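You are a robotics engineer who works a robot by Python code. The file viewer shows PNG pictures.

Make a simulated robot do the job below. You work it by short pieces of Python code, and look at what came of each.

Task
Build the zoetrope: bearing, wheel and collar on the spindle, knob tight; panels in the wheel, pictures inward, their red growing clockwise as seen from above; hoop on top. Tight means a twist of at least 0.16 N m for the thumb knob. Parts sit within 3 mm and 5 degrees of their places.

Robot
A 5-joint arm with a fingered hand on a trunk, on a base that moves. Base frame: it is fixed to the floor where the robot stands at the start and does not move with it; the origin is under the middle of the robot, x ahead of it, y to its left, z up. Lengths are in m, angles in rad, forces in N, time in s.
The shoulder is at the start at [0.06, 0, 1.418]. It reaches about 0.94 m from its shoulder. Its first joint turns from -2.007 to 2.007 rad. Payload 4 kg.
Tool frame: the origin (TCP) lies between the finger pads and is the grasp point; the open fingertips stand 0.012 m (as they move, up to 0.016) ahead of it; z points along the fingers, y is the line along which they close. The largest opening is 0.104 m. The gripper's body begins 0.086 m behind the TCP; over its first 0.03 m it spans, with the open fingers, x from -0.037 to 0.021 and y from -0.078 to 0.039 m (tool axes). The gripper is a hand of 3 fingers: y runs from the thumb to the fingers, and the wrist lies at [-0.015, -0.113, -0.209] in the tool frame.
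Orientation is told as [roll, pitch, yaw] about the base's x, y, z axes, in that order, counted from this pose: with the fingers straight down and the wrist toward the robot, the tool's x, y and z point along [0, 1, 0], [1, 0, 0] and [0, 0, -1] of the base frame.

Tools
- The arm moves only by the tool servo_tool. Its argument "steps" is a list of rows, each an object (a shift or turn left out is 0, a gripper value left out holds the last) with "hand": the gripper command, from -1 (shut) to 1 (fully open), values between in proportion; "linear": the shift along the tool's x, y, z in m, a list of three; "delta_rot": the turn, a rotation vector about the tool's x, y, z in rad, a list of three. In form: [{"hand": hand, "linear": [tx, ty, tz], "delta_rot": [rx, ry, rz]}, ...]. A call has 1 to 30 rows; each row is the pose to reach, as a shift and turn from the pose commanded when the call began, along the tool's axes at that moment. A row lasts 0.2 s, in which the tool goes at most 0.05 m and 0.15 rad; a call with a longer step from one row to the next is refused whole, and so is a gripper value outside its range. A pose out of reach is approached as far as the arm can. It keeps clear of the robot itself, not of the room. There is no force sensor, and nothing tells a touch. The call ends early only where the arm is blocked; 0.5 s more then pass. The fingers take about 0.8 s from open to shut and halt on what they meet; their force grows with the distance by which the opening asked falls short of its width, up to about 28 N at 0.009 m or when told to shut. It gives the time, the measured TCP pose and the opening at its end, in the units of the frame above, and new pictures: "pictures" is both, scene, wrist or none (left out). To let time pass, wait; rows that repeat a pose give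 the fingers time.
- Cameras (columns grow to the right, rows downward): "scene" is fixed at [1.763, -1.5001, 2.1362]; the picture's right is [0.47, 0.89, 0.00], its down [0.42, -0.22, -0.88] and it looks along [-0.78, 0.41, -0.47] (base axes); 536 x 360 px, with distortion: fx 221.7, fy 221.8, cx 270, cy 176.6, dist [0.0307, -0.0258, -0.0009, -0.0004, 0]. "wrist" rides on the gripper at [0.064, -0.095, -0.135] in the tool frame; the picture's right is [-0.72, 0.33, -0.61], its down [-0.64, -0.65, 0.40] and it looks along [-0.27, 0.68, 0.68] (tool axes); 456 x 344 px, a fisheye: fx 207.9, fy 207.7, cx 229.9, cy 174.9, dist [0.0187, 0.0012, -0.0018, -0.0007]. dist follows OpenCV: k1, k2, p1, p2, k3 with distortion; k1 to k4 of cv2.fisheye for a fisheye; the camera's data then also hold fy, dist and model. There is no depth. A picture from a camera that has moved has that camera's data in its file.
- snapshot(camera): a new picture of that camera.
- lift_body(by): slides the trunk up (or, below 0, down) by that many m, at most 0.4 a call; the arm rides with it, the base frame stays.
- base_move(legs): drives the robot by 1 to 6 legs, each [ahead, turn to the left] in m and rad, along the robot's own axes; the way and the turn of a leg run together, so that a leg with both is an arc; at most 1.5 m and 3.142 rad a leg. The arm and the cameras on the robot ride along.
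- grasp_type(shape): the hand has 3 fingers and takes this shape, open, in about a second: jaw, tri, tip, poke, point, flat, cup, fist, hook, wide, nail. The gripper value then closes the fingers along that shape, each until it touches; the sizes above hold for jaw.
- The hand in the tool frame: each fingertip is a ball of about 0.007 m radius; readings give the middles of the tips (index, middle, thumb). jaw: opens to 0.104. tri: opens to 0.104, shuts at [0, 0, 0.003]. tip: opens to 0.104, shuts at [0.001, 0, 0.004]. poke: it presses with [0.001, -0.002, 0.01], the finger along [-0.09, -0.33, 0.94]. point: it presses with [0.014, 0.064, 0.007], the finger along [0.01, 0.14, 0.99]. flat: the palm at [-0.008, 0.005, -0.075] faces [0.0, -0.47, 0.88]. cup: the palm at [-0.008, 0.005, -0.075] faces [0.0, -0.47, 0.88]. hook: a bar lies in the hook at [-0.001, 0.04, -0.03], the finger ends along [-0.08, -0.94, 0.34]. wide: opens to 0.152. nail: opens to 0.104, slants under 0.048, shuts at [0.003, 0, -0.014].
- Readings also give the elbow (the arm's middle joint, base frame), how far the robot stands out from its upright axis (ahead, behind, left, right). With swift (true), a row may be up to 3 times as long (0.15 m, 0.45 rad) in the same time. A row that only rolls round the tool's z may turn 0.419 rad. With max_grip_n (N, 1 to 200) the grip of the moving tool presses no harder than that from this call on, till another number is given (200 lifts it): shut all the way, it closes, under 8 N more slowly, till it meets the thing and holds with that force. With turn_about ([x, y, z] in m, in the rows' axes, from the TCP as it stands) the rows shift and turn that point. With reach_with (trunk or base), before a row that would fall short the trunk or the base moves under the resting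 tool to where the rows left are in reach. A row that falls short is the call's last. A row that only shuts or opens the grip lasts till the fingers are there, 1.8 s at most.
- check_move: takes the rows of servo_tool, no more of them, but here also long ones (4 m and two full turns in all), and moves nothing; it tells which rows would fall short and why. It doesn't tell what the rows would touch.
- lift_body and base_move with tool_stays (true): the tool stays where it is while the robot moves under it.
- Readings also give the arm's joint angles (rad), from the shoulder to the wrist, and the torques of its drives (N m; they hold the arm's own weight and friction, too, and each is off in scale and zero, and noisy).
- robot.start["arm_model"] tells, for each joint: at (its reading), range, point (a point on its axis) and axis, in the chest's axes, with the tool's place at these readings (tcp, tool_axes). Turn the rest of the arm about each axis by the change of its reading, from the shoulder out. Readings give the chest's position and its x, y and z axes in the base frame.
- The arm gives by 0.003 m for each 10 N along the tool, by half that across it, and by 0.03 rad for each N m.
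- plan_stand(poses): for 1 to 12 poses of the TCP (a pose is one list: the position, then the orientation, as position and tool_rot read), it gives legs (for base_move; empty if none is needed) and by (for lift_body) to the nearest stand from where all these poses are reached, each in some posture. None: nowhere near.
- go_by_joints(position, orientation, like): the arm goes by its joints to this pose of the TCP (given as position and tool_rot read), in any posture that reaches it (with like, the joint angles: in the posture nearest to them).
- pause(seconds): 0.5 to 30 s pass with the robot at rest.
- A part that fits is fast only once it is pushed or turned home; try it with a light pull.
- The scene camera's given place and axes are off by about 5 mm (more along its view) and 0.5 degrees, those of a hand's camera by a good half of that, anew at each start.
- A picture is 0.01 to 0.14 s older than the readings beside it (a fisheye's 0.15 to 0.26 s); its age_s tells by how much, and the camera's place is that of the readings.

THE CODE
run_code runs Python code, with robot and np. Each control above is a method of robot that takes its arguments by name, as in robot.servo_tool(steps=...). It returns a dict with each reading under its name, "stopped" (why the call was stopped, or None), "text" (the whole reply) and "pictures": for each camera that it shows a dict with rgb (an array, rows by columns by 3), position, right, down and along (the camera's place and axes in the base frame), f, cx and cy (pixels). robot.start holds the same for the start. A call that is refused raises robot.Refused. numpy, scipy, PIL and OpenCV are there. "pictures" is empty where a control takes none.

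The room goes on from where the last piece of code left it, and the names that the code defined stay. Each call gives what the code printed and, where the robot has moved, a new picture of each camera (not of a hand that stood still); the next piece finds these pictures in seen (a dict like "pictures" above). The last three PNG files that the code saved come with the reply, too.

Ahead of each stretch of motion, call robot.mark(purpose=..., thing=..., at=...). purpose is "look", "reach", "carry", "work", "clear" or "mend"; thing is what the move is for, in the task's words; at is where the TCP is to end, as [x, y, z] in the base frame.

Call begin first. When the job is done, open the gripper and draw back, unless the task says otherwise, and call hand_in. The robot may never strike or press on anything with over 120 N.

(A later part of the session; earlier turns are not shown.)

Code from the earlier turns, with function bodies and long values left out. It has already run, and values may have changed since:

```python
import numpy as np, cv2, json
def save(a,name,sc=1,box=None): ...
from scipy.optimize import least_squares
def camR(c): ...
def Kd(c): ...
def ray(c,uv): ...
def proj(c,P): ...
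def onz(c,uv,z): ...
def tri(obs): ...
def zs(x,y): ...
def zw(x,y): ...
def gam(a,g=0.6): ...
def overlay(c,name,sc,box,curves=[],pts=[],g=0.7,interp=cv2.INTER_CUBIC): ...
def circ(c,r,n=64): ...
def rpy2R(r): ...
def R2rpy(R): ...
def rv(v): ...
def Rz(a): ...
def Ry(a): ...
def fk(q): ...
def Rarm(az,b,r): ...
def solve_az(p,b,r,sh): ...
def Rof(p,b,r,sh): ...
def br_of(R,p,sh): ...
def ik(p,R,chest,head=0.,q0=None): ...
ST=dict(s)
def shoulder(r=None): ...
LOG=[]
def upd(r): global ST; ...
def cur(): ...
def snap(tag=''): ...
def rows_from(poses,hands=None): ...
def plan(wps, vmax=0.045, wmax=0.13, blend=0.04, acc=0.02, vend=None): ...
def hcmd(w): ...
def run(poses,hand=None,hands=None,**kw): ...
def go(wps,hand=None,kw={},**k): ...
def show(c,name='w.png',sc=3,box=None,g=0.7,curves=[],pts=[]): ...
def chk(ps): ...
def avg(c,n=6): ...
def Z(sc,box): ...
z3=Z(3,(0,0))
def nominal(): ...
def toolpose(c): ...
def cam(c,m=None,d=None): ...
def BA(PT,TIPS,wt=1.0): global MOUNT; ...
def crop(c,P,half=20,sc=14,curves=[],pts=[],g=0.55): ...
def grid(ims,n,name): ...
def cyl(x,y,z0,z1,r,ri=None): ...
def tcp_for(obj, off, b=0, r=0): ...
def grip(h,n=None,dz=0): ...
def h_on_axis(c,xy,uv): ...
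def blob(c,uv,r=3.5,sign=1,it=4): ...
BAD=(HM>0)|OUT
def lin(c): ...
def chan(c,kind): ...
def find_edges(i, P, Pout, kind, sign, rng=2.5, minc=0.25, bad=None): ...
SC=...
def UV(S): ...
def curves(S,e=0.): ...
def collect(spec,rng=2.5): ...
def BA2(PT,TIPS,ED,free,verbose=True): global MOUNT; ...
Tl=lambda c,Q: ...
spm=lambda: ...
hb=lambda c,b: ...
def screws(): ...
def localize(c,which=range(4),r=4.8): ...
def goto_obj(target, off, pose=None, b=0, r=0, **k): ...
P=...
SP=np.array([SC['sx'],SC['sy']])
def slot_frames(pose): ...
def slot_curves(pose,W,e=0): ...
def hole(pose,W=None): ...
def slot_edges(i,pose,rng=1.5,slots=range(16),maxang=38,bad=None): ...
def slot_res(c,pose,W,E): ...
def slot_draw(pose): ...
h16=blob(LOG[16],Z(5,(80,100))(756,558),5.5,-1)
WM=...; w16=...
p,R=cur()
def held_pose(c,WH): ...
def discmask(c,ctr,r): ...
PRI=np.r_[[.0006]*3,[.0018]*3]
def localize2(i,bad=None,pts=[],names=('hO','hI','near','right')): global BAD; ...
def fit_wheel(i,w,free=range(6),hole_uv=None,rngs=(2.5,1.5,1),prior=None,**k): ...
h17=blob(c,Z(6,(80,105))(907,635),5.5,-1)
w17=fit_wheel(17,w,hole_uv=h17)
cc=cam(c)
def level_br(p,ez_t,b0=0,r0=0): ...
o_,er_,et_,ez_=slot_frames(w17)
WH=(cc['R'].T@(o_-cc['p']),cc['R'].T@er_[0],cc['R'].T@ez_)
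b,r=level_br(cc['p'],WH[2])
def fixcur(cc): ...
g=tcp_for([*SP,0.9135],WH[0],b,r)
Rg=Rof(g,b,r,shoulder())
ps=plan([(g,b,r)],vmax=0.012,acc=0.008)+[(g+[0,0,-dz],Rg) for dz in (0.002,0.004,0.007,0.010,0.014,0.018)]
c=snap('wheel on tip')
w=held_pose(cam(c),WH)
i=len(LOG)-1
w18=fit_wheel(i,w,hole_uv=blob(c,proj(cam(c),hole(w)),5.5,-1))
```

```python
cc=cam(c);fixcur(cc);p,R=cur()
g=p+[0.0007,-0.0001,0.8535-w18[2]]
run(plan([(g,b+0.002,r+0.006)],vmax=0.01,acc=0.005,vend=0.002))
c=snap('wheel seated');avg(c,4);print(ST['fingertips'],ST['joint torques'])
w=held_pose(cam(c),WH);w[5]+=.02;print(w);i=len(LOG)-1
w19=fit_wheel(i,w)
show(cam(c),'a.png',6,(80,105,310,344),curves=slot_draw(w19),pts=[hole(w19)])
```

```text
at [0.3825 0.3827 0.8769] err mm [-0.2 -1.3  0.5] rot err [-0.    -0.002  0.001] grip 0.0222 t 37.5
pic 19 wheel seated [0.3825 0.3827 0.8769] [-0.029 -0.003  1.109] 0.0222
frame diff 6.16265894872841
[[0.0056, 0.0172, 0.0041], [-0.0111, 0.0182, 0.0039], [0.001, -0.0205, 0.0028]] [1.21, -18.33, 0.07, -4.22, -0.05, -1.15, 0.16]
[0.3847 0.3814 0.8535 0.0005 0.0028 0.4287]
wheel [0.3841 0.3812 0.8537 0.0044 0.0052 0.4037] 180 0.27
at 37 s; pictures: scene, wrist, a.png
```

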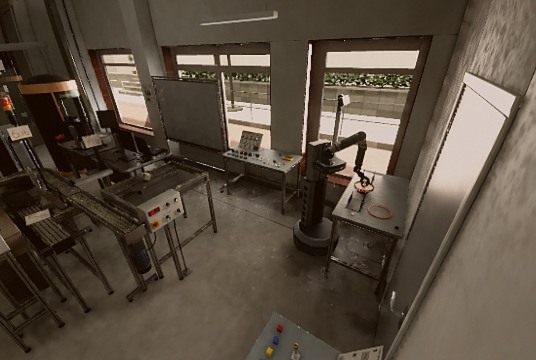

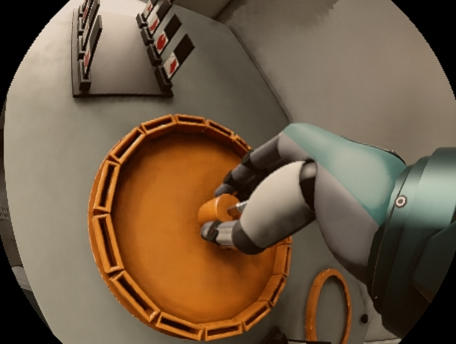

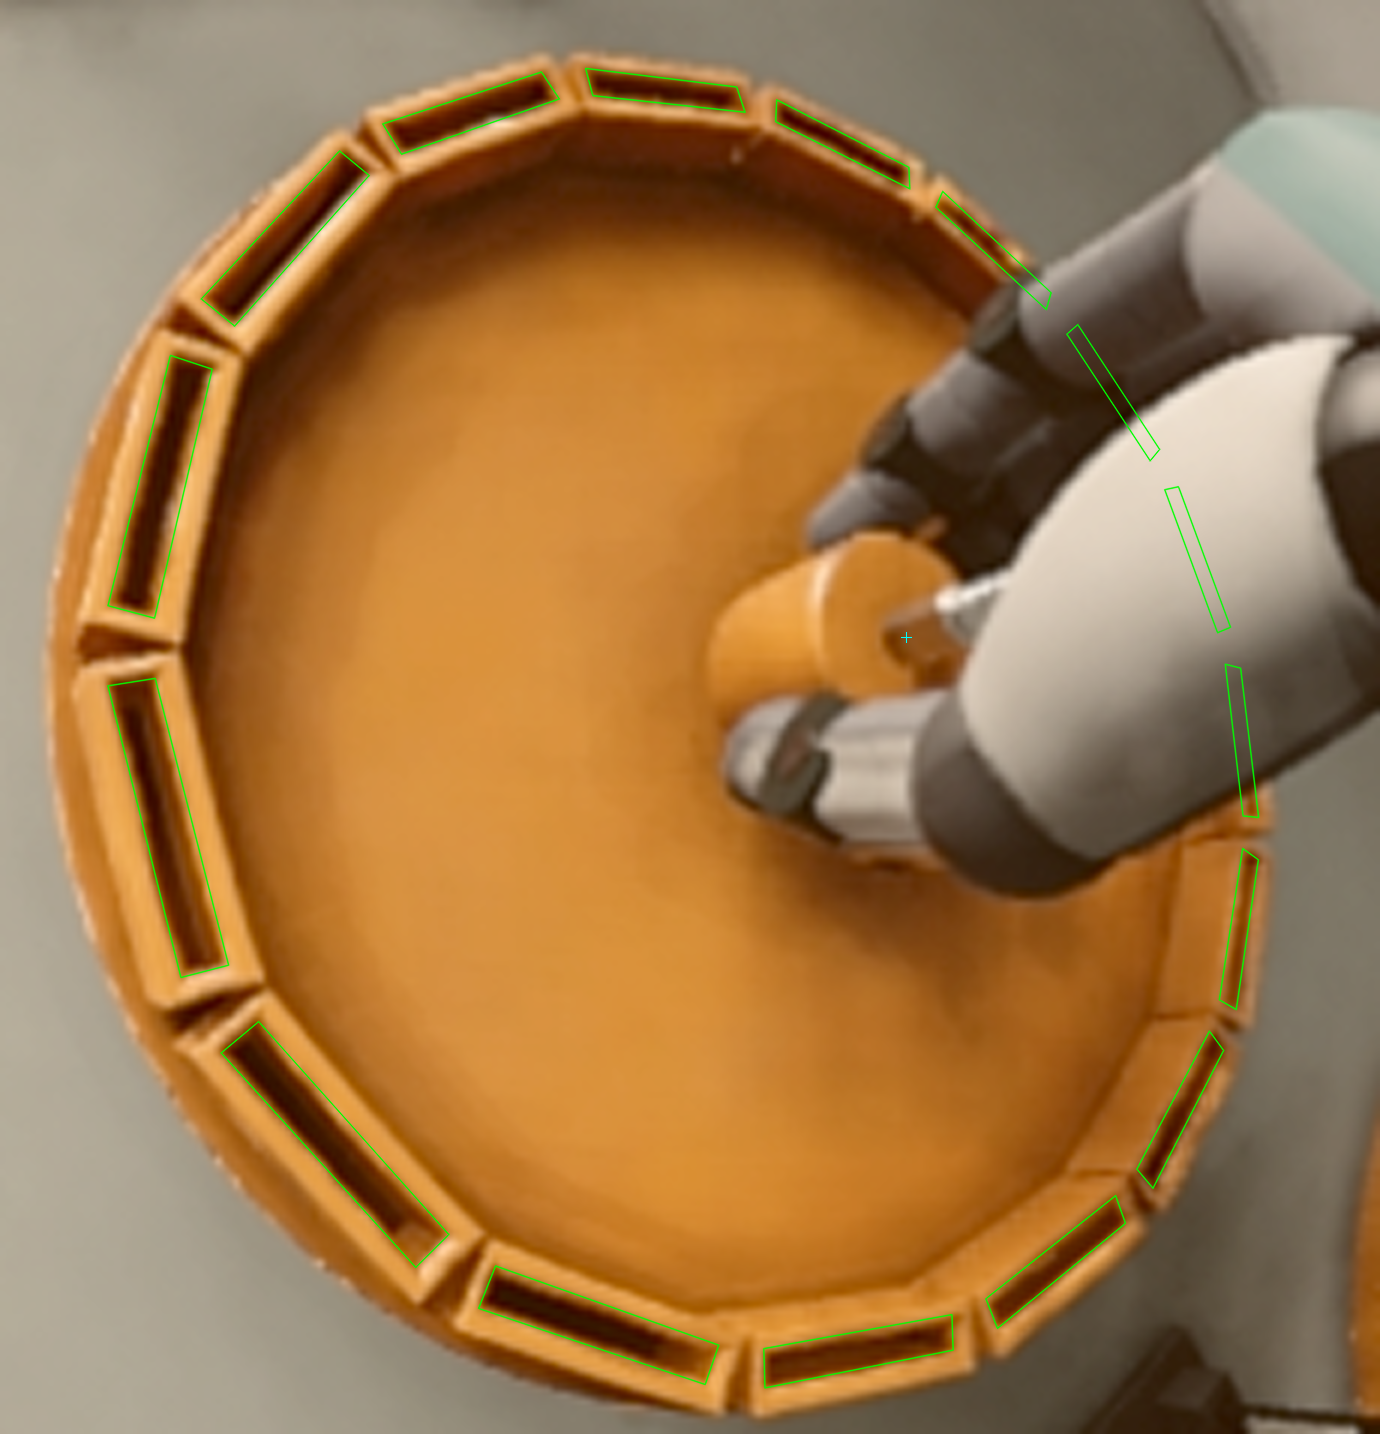

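```python
p,R=cur();run([(p+[0,0,-0.0015],R),(p+[0,0,-0.0025],R)]);print(ST['joint torques'],ST['fingertips'])
c=snap('wheel seated 2');avg(c,3);i=len(LOG)-1;w=held_pose(cam(c),WH);print(w);w20=fit_wheel(i,w)
```

```text
at [0.3827 0.3827 0.8766] err mm [0.2 0.  2.2] rot err [-0.001 -0.002 -0.   ] grip 0.0223 t 37.9
[2.13, -16.99, 0.3, -4.04, -0.05, -0.86, 0.06] [[0.0056, 0.0172, 0.0041], [-0.0112, 0.019, 0.0032], [0.001, -0.0205, 0.0028]]
pic 20 wheel seated 2 [0.3827 0.3827 0.8766] [-0.031 -0.003  1.109] 0.0223
frame diff 8.959113202094382
[0.3849 0.3814 0.8532 0.0004 0.0014 0.4085]
wheel [ 0.3844  0.3812  0.854   0.0066 -0.0006  0.4037] 184 0.29
at 38 s; pictures: scene, wrist
```

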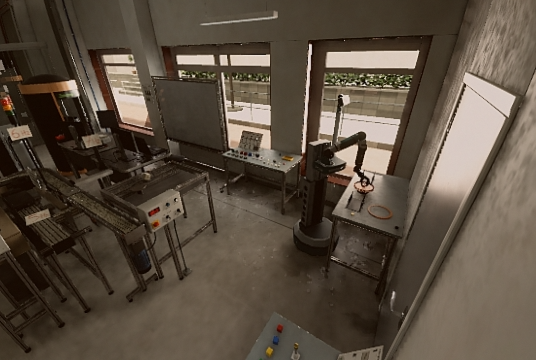

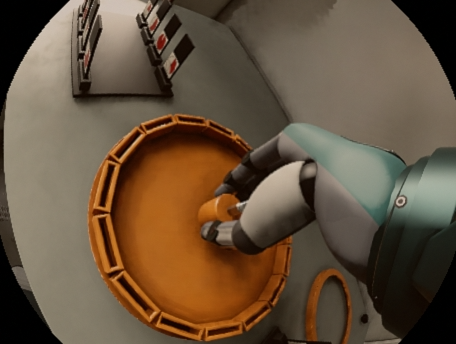

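```python
robot.mark(purpose='clear',thing='wheel',at=[0.385,0.384,0.95])
grip(hcmd(0.046),dz=-0.0015)
p,R=cur()
run(plan([(p+[0,0,0.04],b,r),(p+[0.01,-0.01,0.08],0,0)],vmax=0.04,blend=0.02))
c=snap('after wheel');avg(c);i=len(LOG)-1;localize2(i,discmask(cam(c),[*SP,.87],.113),[(P['knob'],blob(c,proj(cam(c),P['knob']),5,-1),.3)])
w21=fit_wheel(i,w20)
show(cam(c),'a.png',6,(70,130,290,344),curves=slot_draw(w21),pts=[hole(w21)])
```

```text
grip 0.0463 [[0.006, 0.0299, 0.0035], [-0.0104, 0.0302, 0.0049], [0.0002, -0.0313, 0.0026]] [0.3816, 0.3842, 0.8738] t 39.3
at [0.3924 0.3718 0.9534] err mm [ 0.8 -2.4 -0.4] rot err [-0.001 -0.003 -0.002] grip 0.0467 t 40.5
pic 21 after wheel [0.3924 0.3718 0.9534] [-0.003 -0.001  1.039] 0.0467
frame diff 3.5492146062831496
loc [-0.0001  0.0014 -0.0002  0.0046 -0.001   0.0031] cost 16.16 [('hO', 71), ('hI', 64), ('near', 34), ('right', 12)]
wheel [0.3845 0.3815 0.8553 0.0046 0.0063 0.4024] 258 0.2
at 41 s; pictures: scene, wrist, a.png
```

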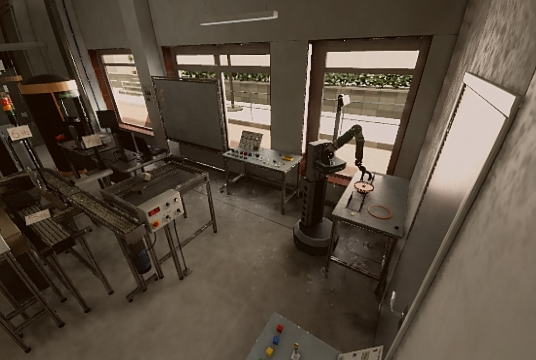

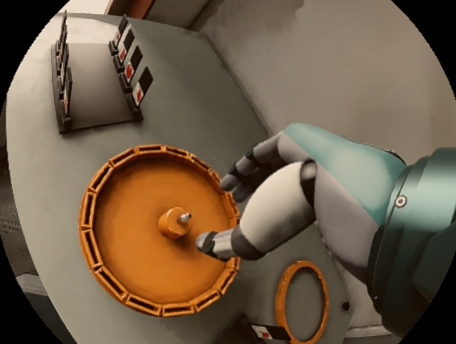

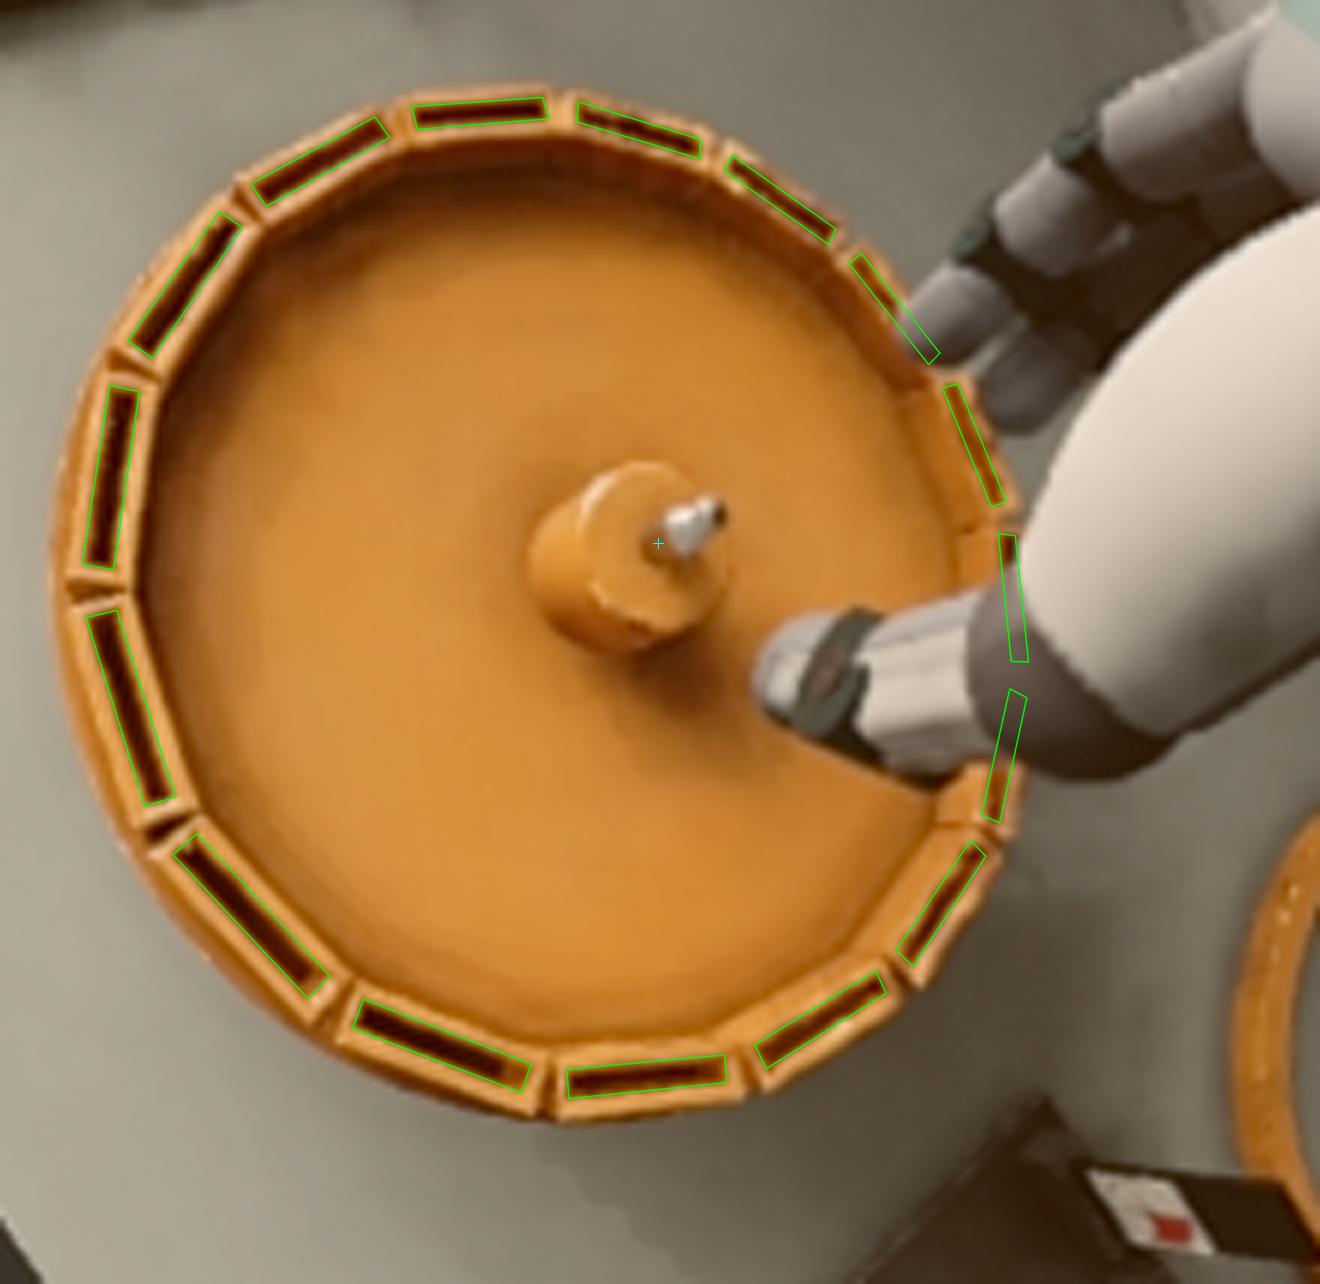

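```python
CO=np.array([0.6348,-0.0338])
robot.mark(purpose='reach',thing='collar',at=[0.635,-0.032,0.814])
g=tcp_for([*CO,0.855],[-0.0025,0.0005,0])
ps=plan([([0.54,0.24,0.96],0,0),([g[0],g[1]+0.01,0.955],0,0),(g,0,0)],blend=0.06)
if chk(ps):
    run(ps,hand=hcmd(0.04));c=snap('over collar');avg(c);i=len(LOG)-1
    localize2(i,None,[(P['knob'],blob(c,proj(cam(c),P['knob']),7,-1),.3)])
    show(cam(c),'a.png');cc=cam(c)
    grid([crop(cc,[*CO,.81],24,14,cyl(*CO,.7995,.8135,.011,.0045)),crop(cc,P['knob'],12,28)],2,'b.png')
```

```text
at [ 0.6346 -0.0289  0.8542] err mm [ 0.   2.4 -0.8] rot err [ 0.006  0.001 -0.002] grip 0.0387 t 44.0
pic 22 over collar [ 0.6346 -0.0289  0.8542] [ 0.006  0.002 -0.109] 0.0387
frame diff 0.8156534747722018
loc [ 0.0006 -0.0006  0.0005 -0.001   0.0005 -0.0016] cost 7.05 [('hO', 55), ('hI', 48), ('right', 69)]
at 44 s; pictures: scene, wrist, a.png, b.png
```

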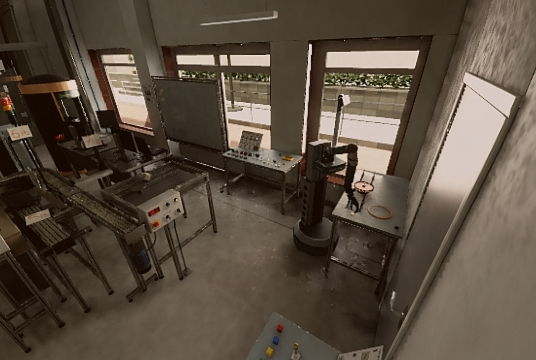

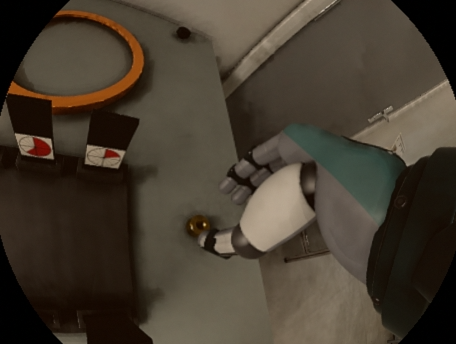

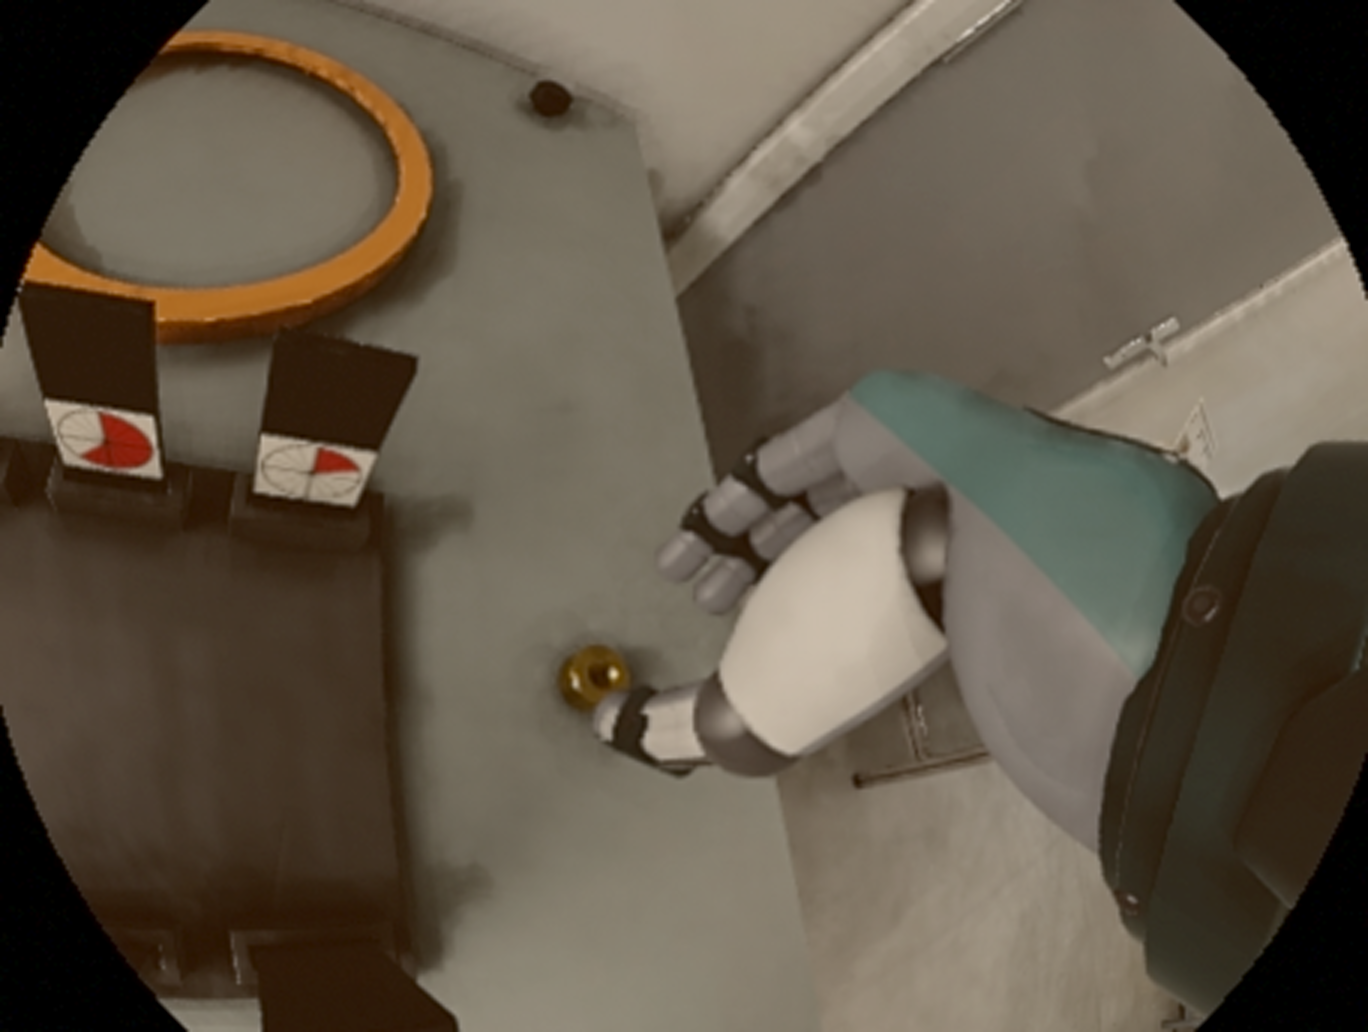

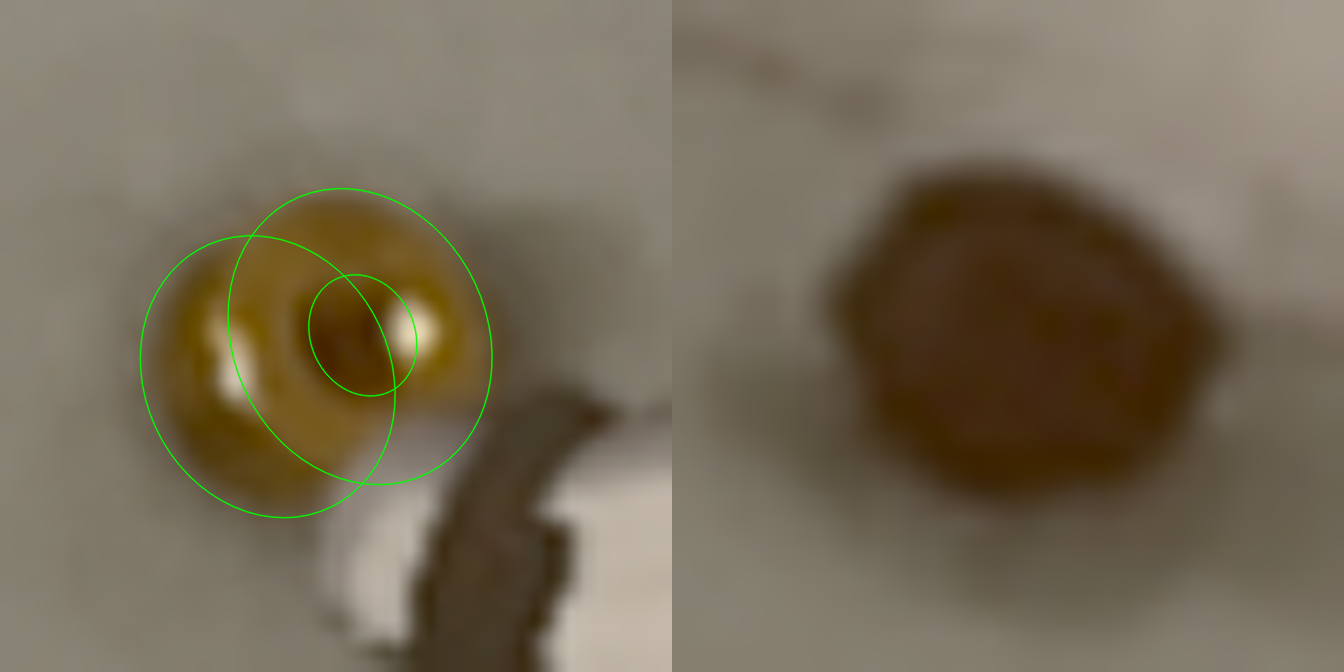

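```python
fixcur(cc)
g=tcp_for([*CO,0.8138],[-0.0025,0.0005,0])
run(plan([(g+[0,0,0.02],0,0),(g,0,0)],vmax=0.02,acc=0.012,blend=0.01,vend=0.004))
grip(-1,12)
c=snap('collar gripped');avg(c,4);i=len(LOG)-1;localize2(i,None,[(P['knob'],blob(c,proj(cam(c),P['knob']),8,-1),.3)]);cc=cam(c);print(ST['joint torques'],cc['p'])
grid([crop(cc,[*CO,.81],30,12),crop(cc,[*CO,.81],30,12,cyl(*CO,.7995,.8135,.0105,.0045))],2,'b.png')
```

```text
at [ 0.6358 -0.0306  0.8133] err mm [ 1.2  0.7 -0.5] rot err [ 0.001 -0.004  0.005] grip 0.0387 t 45.1
grip 0.0137 [[0.0073, 0.0094, 0.0034], [-0.0107, 0.0143, 0.0042], [0.0002, -0.0176, 0.0031]] [0.6354, -0.0304, 0.8133] t 46.6
pic 23 collar gripped [ 0.6354 -0.0304  0.8133] [ 0.001 -0.004 -0.103] 0.0137
frame diff 5.730377906976744
loc [-0.0002 -0.0003 -0.0002 -0.0009 -0.0012 -0.0014] cost 6.92 [('hO', 34), ('hI', 26), ('right', 60)]
[0.46, -18.38, 0.44, -2.23, -0.05, -0.71, 0.21] [ 0.6352 -0.0308  0.8136]
at 47 s; pictures: scene, wrist, b.png
```

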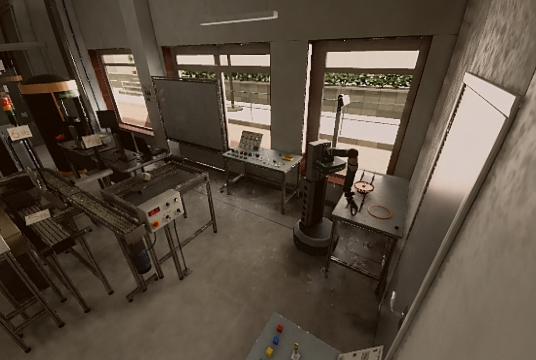

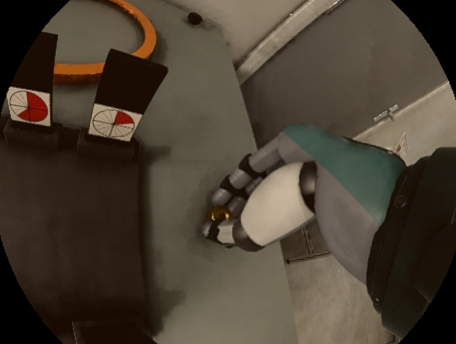

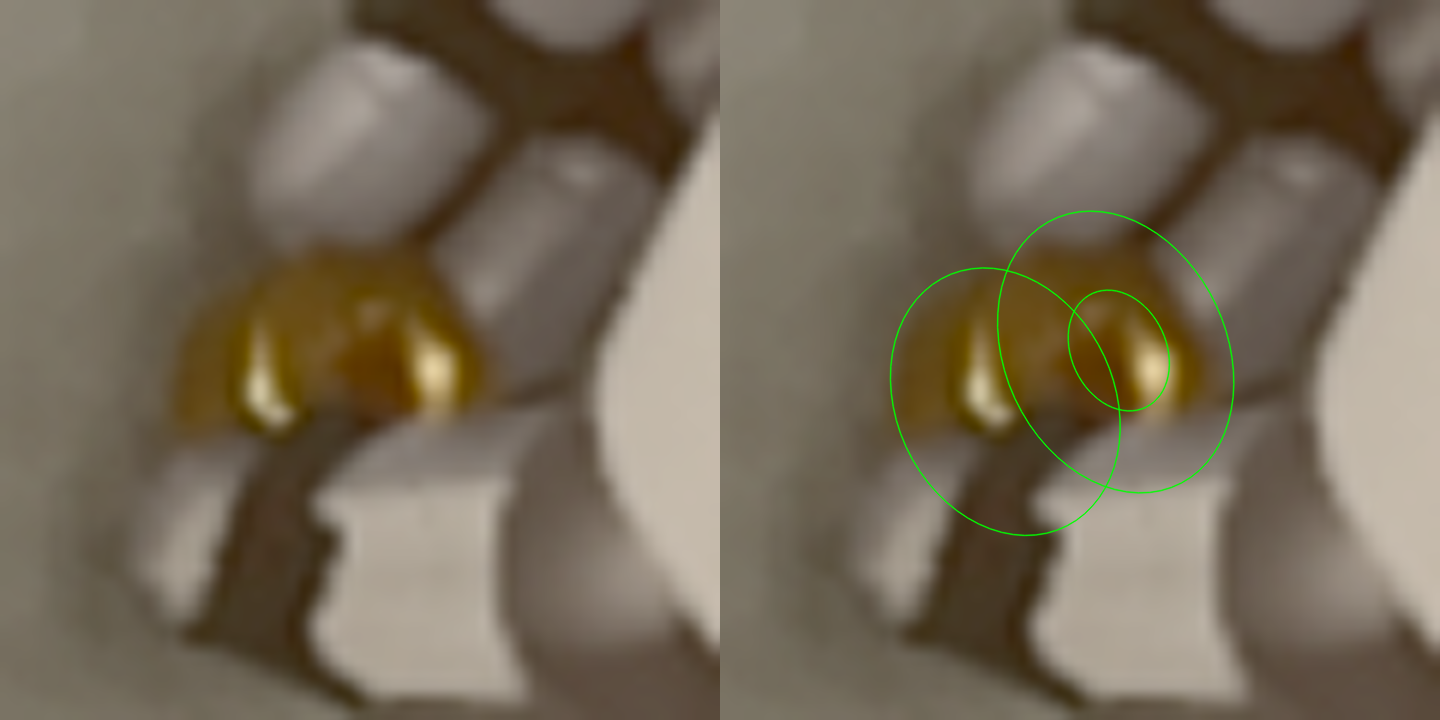

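```python
robot.mark(purpose='carry',thing='collar',at=[0.385,0.386,0.902])
p,R=cur();OFF=np.array([-0.0035,-0.002,0.014])
g=tcp_for([*SP,0.925],OFF)
ps=plan([(p+[0,0,0.135],0,0),([0.53,0.25,0.96],0,0),(g+[0,0,0.02],0,0),(g,0,0)],blend=0.06,acc=0.012)
if chk(ps):
    run(ps);c=snap('collar over spindle');avg(c);i=len(LOG)-1;print(ST['fingertips'])
    localize2(i,discmask(cam(c),[*SP,.87],.113),[(P['knob'],blob(c,proj(cam(c),P['knob']),5,-1),.3)]);cc=cam(c)
    w=fit_wheel(i,w21)
    hc=lambda c,b,r=.010,h=.0135,ri=.0045:[Tl(c,circ(b,r)),Tl(c,circ(b-np.array([0,0,h]),r)),Tl(c,circ(b-np.array([0,0,h]),ri))]
    grid([crop(cc,Tl(cc,OFF)[0],30,12),crop(cc,Tl(cc,OFF)[0],30,12,hc(cc,OFF)+[circ([*SP,.909],.003),circ([*SP,.8875],.015)])],2,'b.png')
```

```text
at [0.3837 0.3864 0.9378] err mm [ 0.4  0.8 -1.2] rot err [-0.    -0.001 -0.004] grip 0.0125 t 50.7
pic 24 collar over spindle [0.3837 0.3864 0.9378] [-0.001  0.     1.067] 0.0125
frame diff 5.491623317013464
[[0.0065, 0.0095, 0.0042], [-0.0128, 0.0131, 0.0036], [-0.0003, -0.0164, 0.0025]]
loc [-0.0003 -0.0004  0.0012  0.0011  0.0003  0.0024] cost 8.14 [('hO', 67), ('hI', 51), ('near', 36)]
wheel [0.3841 0.3818 0.8547 0.005  0.0043 0.4018] 262 0.2
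at 51 s; pictures: scene, wrist, b.png
```

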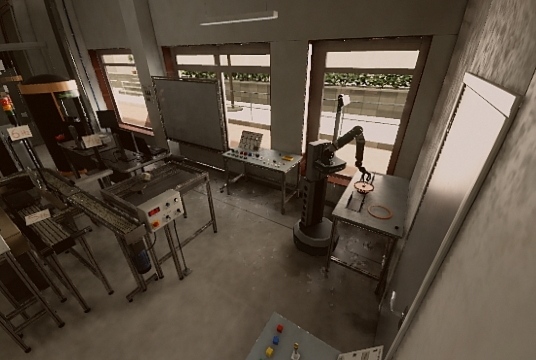

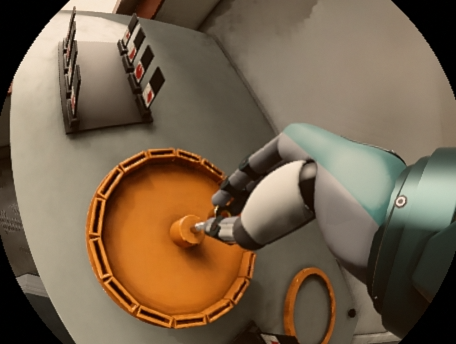

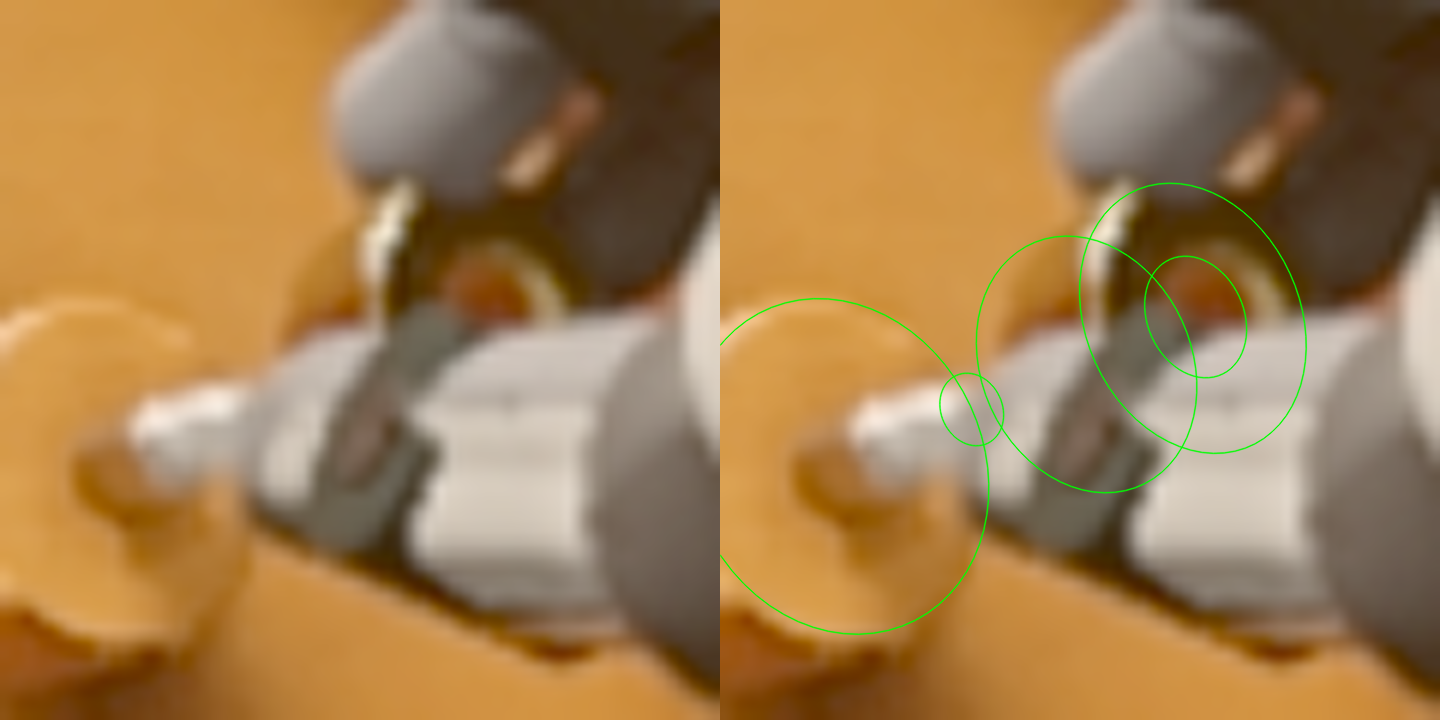

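```python
def crop_uv(c,P,half,sc,x,y):
    u=np.round(proj(c,P)).astype(int);return np.array([u[0]-half+(x+.5)/sc-.5,u[1]-half+(y+.5)/sc-.5])
def tool_at(c,uv,z):
    v=c['R'].T@ray(c,uv);o=c['R'].T@(c['position']-c['p']);return o+v*(z-o[2])/v[2]
uv=crop_uv(cc,Tl(cc,OFF)[0],30,12,498,312)
for z in (0,0.001,0.002): print(tool_at(cc,uv,z))
OFF2=np.array([-0.0052,-0.0014,0.0135]);SP2=np.array([0.3845,0.3819])
grid([crop(cc,Tl(cc,OFF)[0]-[0,0,.015],36,12),crop(cc,Tl(cc,OFF)[0]-[0,0,.015],36,12,hc(cc,OFF2,.01,.0125)+[circ([*SP2,.909],.003),circ([*SP2,.8875],.015),circ([*SP2,.8875],.004)])],2,'b.png')
```

```text
[-0.0047 -0.0009  0.    ]
[-0.0052 -0.0001  0.001 ]
[-0.0057  0.0006  0.002 ]
at 51 s; pictures: b.png
```

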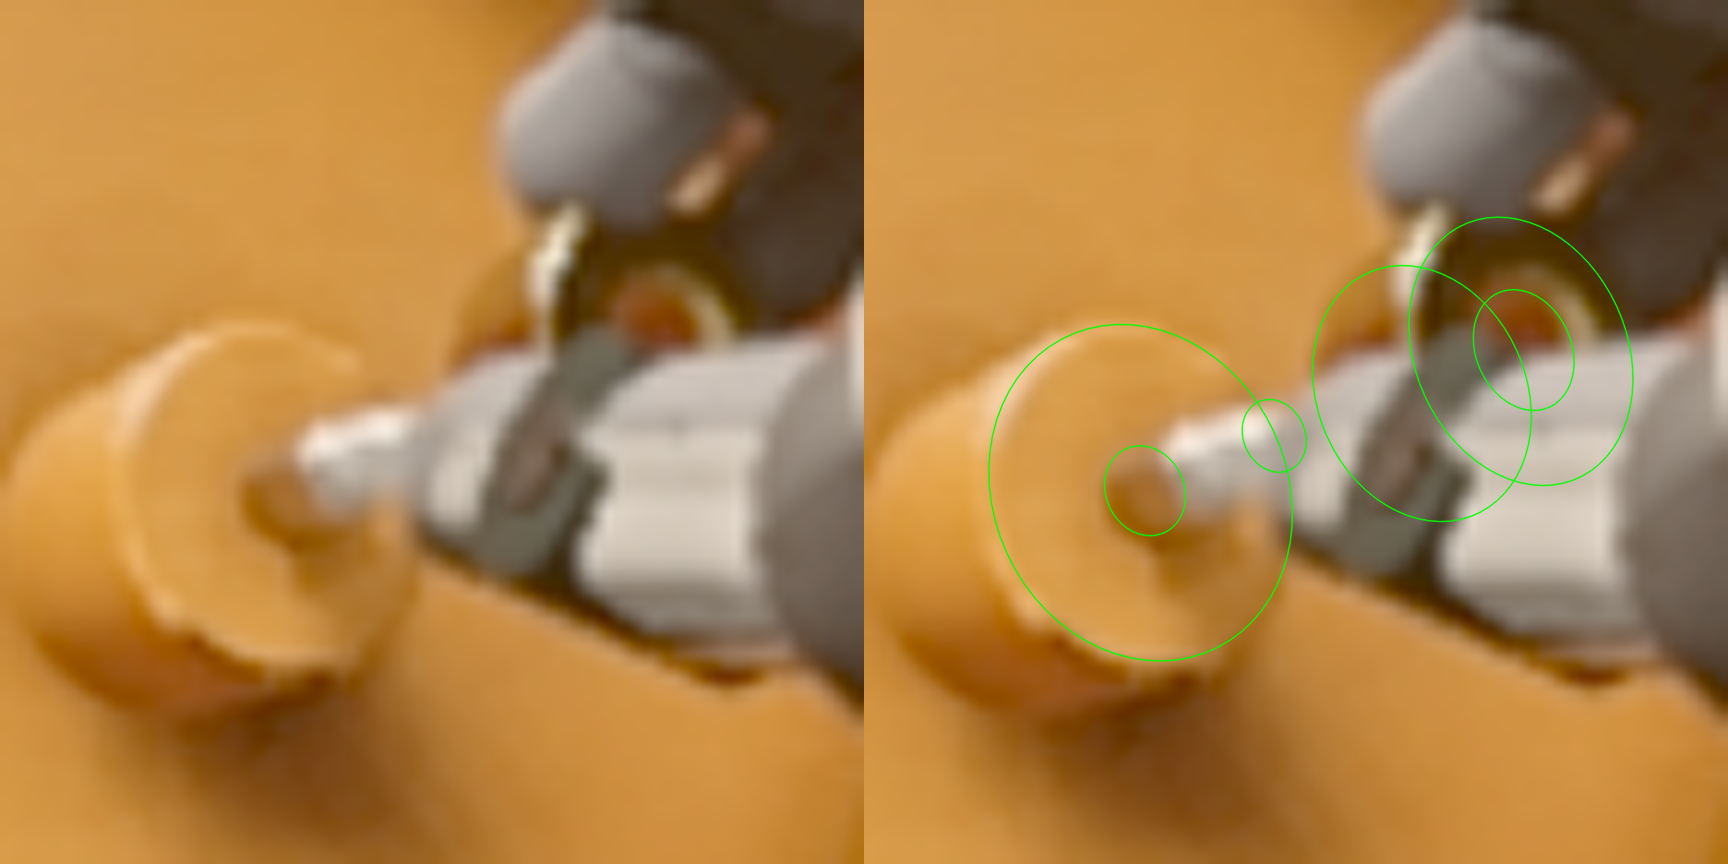

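```python
fixcur(cc);OFF2=np.array([-0.0052,-0.0006,0.0135])
g=tcp_for([*SP2,0.9125],OFF2);Rg=Rof(g,0,0,shoulder())
run(plan([(g,0,0)],vmax=0.008,acc=0.006)+[(g+[0,0,-dz],Rg) for dz in (0.002,0.004,0.007,0.011,0.015,0.017)])
c=snap('collar on tip');avg(c,4);i=len(LOG)-1;print(ST['fingertips'],ST['joint torques']);cc=cam(c);w=fit_wheel(i,w21);print(Tl(cc,OFF2))
grid([crop(cc,Tl(cc,OFF)[0],36,12),crop(cc,Tl(cc,OFF)[0],36,12,hc(cc,OFF2,.01,.0125))],2,'b.png')
```

```text
at [0.3784 0.3855 0.9087] err mm [-1.8  0.6 -0.3] rot err [-0.002  0.     0.001] grip 0.0126 t 52.9
pic 25 collar on tip [0.3784 0.3855 0.9087] [-0.001  0.002  1.077] 0.0126
frame diff 3.340588025295798
[[0.0053, 0.0096, 0.004], [-0.0112, 0.0145, 0.0034], [-0.0014, -0.0156, 0.0035]] [0.33, -16.64, 0.51, -3.13, 0.0, -0.58, 0.22]
wheel [0.3837 0.3822 0.8536 0.0038 0.0011 0.4004] 215 0.24
[[0.3827 0.3826 0.8955]]
at 53 s; pictures: scene, wrist, b.png
```

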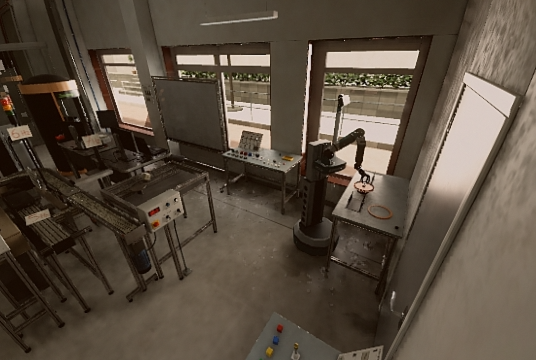

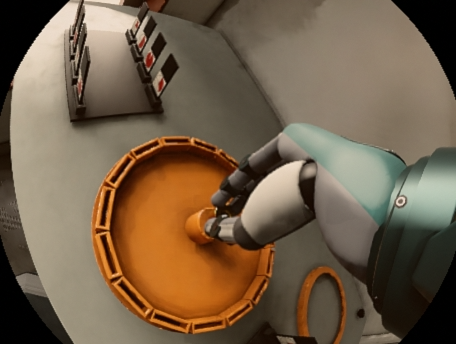

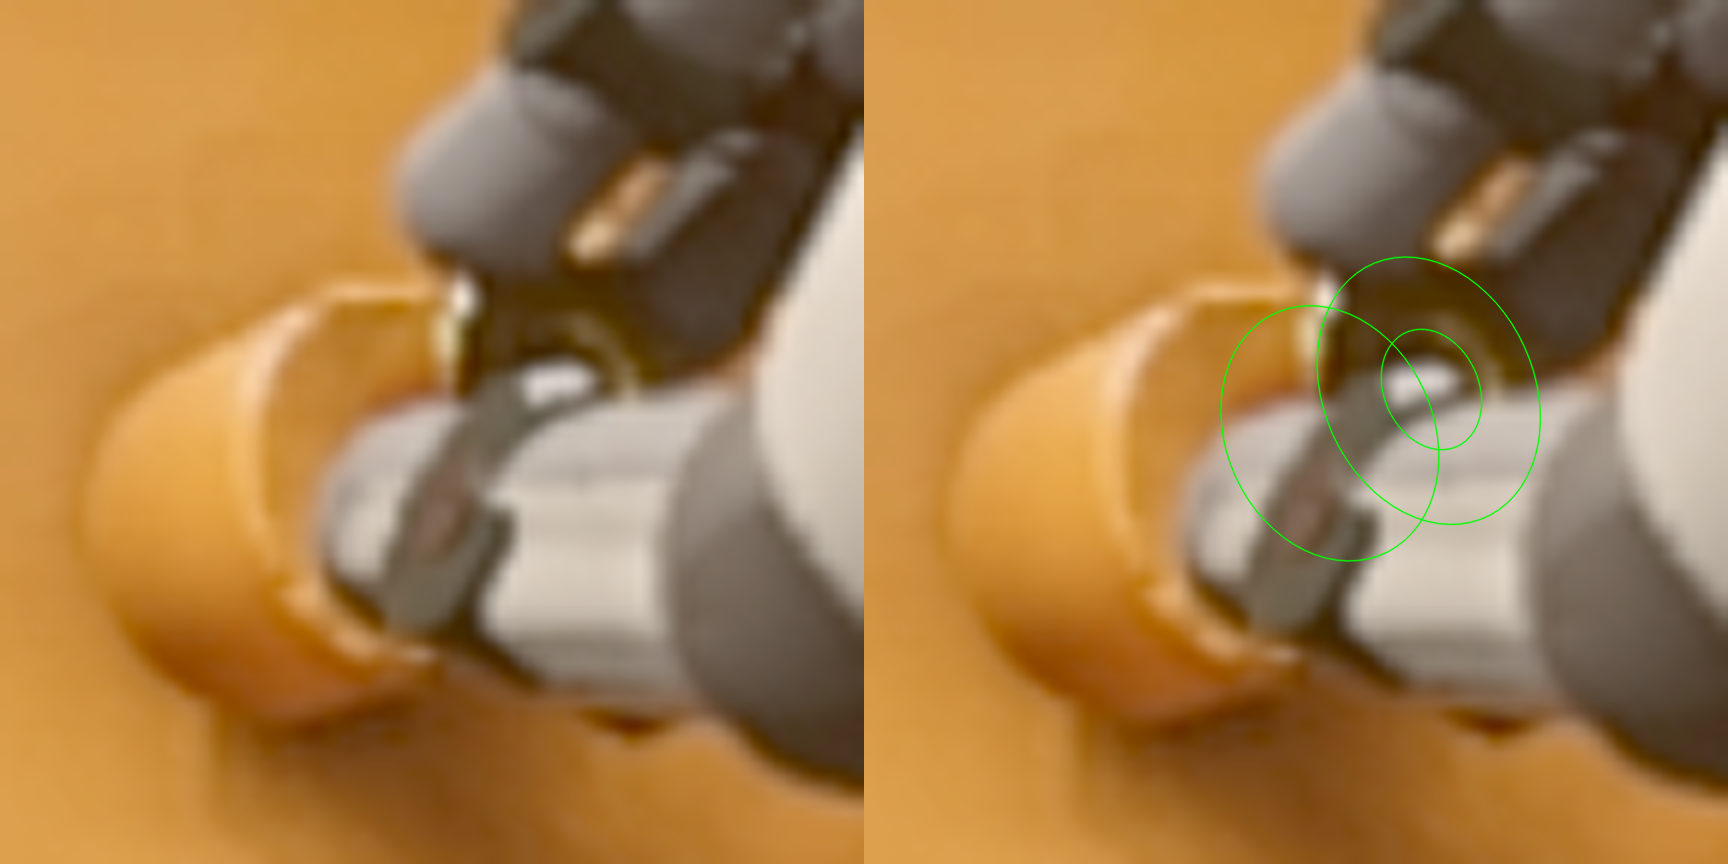

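```python
p,R=cur()
run(plan([(p+[0.0006,-0.0002,-0.009],0,0)],vmax=0.005,acc=0.004,vend=0.001));print(ST['joint torques'],ST['fingertips'])
robot.mark(purpose='clear',thing='collar',at=[0.385,0.384,0.95])
grip(hcmd(0.046))
p,R=cur()
run(plan([(p+[0,0,0.03],0,0),(p+[0.008,-0.008,0.055],0,0)],vmax=0.04,blend=0.02))
c=snap('after collar');avg(c);i=len(LOG)-1;cc=cam(c);w=fit_wheel(i,w21)
grid([crop(cc,[*SP,.895],30,12),crop(cc,[*SP,.895],30,12,cyl(*w[:2],w[2]+.033,w[2]+.033+.012,.01)+[circ([*w[:2],.909],.003)])],2,'b.png')
```

```text
at [0.3801 0.3858 0.9005] err mm [1.1 0.5 0.8] rot err [-0.002  0.    -0.004] grip 0.0131 t 54.1
[0.39, -16.98, 0.27, -2.94, -0.03, -0.73, 0.21] [[0.0063, 0.0083, 0.0035], [-0.0112, 0.0145, 0.0034], [0.0003, -0.0156, 0.0017]]
grip 0.045 [[0.0059, 0.0298, 0.004], [-0.0109, 0.0298, 0.004], [-0.0013, -0.0313, 0.0033]] [0.3802, 0.3862, 0.9001] t 55.2
at [0.3873 0.3765 0.9556] err mm [-0.9 -1.7  0.5] rot err [ 0.002 -0.001  0.001] grip 0.0457 t 56.6
pic 26 after collar [0.3873 0.3765 0.9556] [ 0.    -0.002  1.053] 0.0457
frame diff 7.251051866585067
wheel [0.3849 0.3815 0.8551 0.0047 0.0032 0.4008] 260 0.2
at 57 s; pictures: scene, wrist, b.png
```

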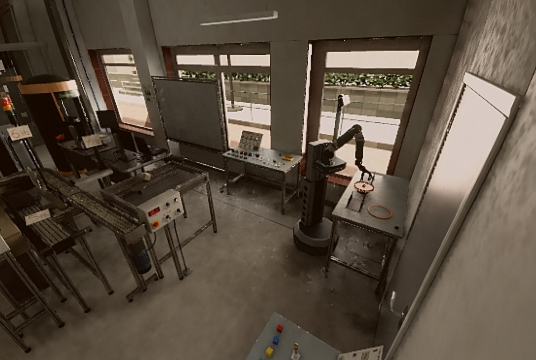

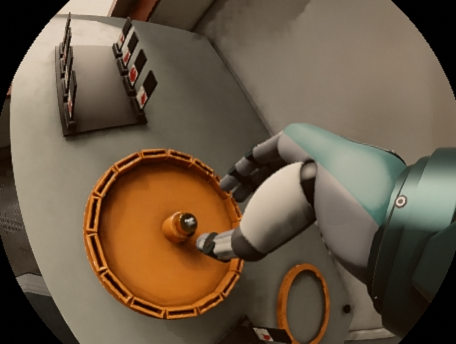

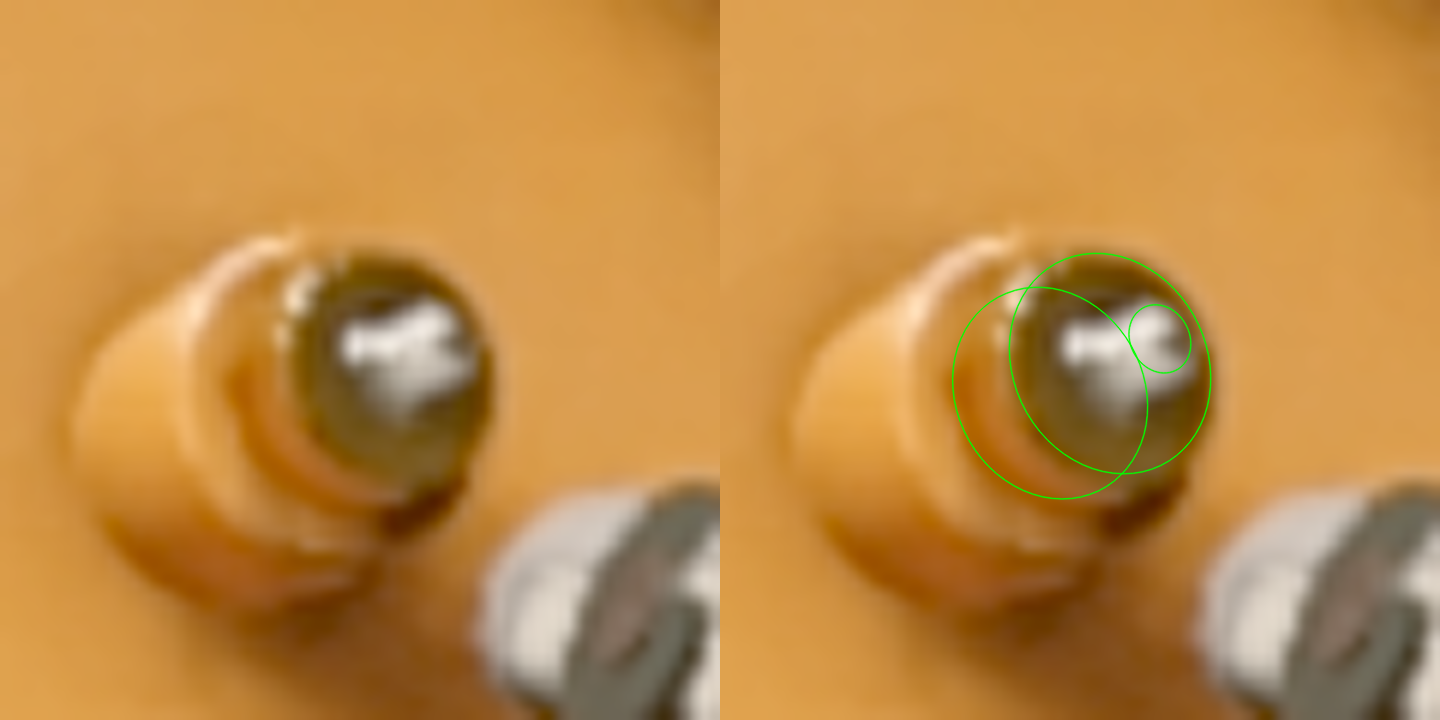

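```python
U,V=UV(SC);uvof=lambda p:np.array([np.array(p)@U,np.array(p)@V,p[2]])
print('knob',uvof(P['knob']),'near edge',uvof([SC['tx'],SC['ty'],.8]),'spindle',uvof([*SP2,.85]))
for n,o in {'far corner':[(2,z3(604,262)),(3,z3(558,325)),(4,z3(660,207)),(22,z3(637,110))],
 'hinge a':[(2,z3(912,165)),(3,z3(919,201)),(4,z3(1062,94))],
 'handle':[(3,z3(1178,457)),(4,z3(1173,441)),(22,z3(1146,345)),(0,z3(622,237))]}.items():
    Q,e=tri([(cam(LOG[i]),uv) for i,uv in o]);print(n,uvof(Q),e)
# lines at several u on the table plane and wall foot on the floor
show(cam(LOG[3]),'a.png',6,(100,60,260,200),curves=[np.array([U*u+V*v+[0,0,.7995] for v in np.linspace(-.6,0,30)]) for u in (.93,.95,.97)])
show(cam(LOG[1]),'b.png',4,(0,0,300,250),curves=[np.array([U*u+V*v+[0,0,0] for v in np.linspace(-2,-.3,30)]) for u in (.95,1.0,1.05)])
```

```text
knob [ 0.9056 -0.352   0.8089] near edge [ 0.3555 -0.4361  0.8   ] spindle [0.525  0.1343 0.85  ]
far corner [ 0.9548 -0.4285  0.8115] [array([-0. ,  1.4]), array([ 0.4, -0.3]), array([ 0.2, -2. ]), array([-0.5,  0.4])]
hinge a [ 0.9728 -0.613   1.0956] [array([-0.5,  0. ]), array([ 0.6, -0.1]), array([0.1, 0.1])]
handle [ 0.9065 -1.2353  1.0477] [array([-22.2,   6.4]), array([ 7.4, -2.8]), array([ 8.1, -0.7]), array([ 4. , -4.5])]
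at 57 s; pictures: a.png, b.png
```

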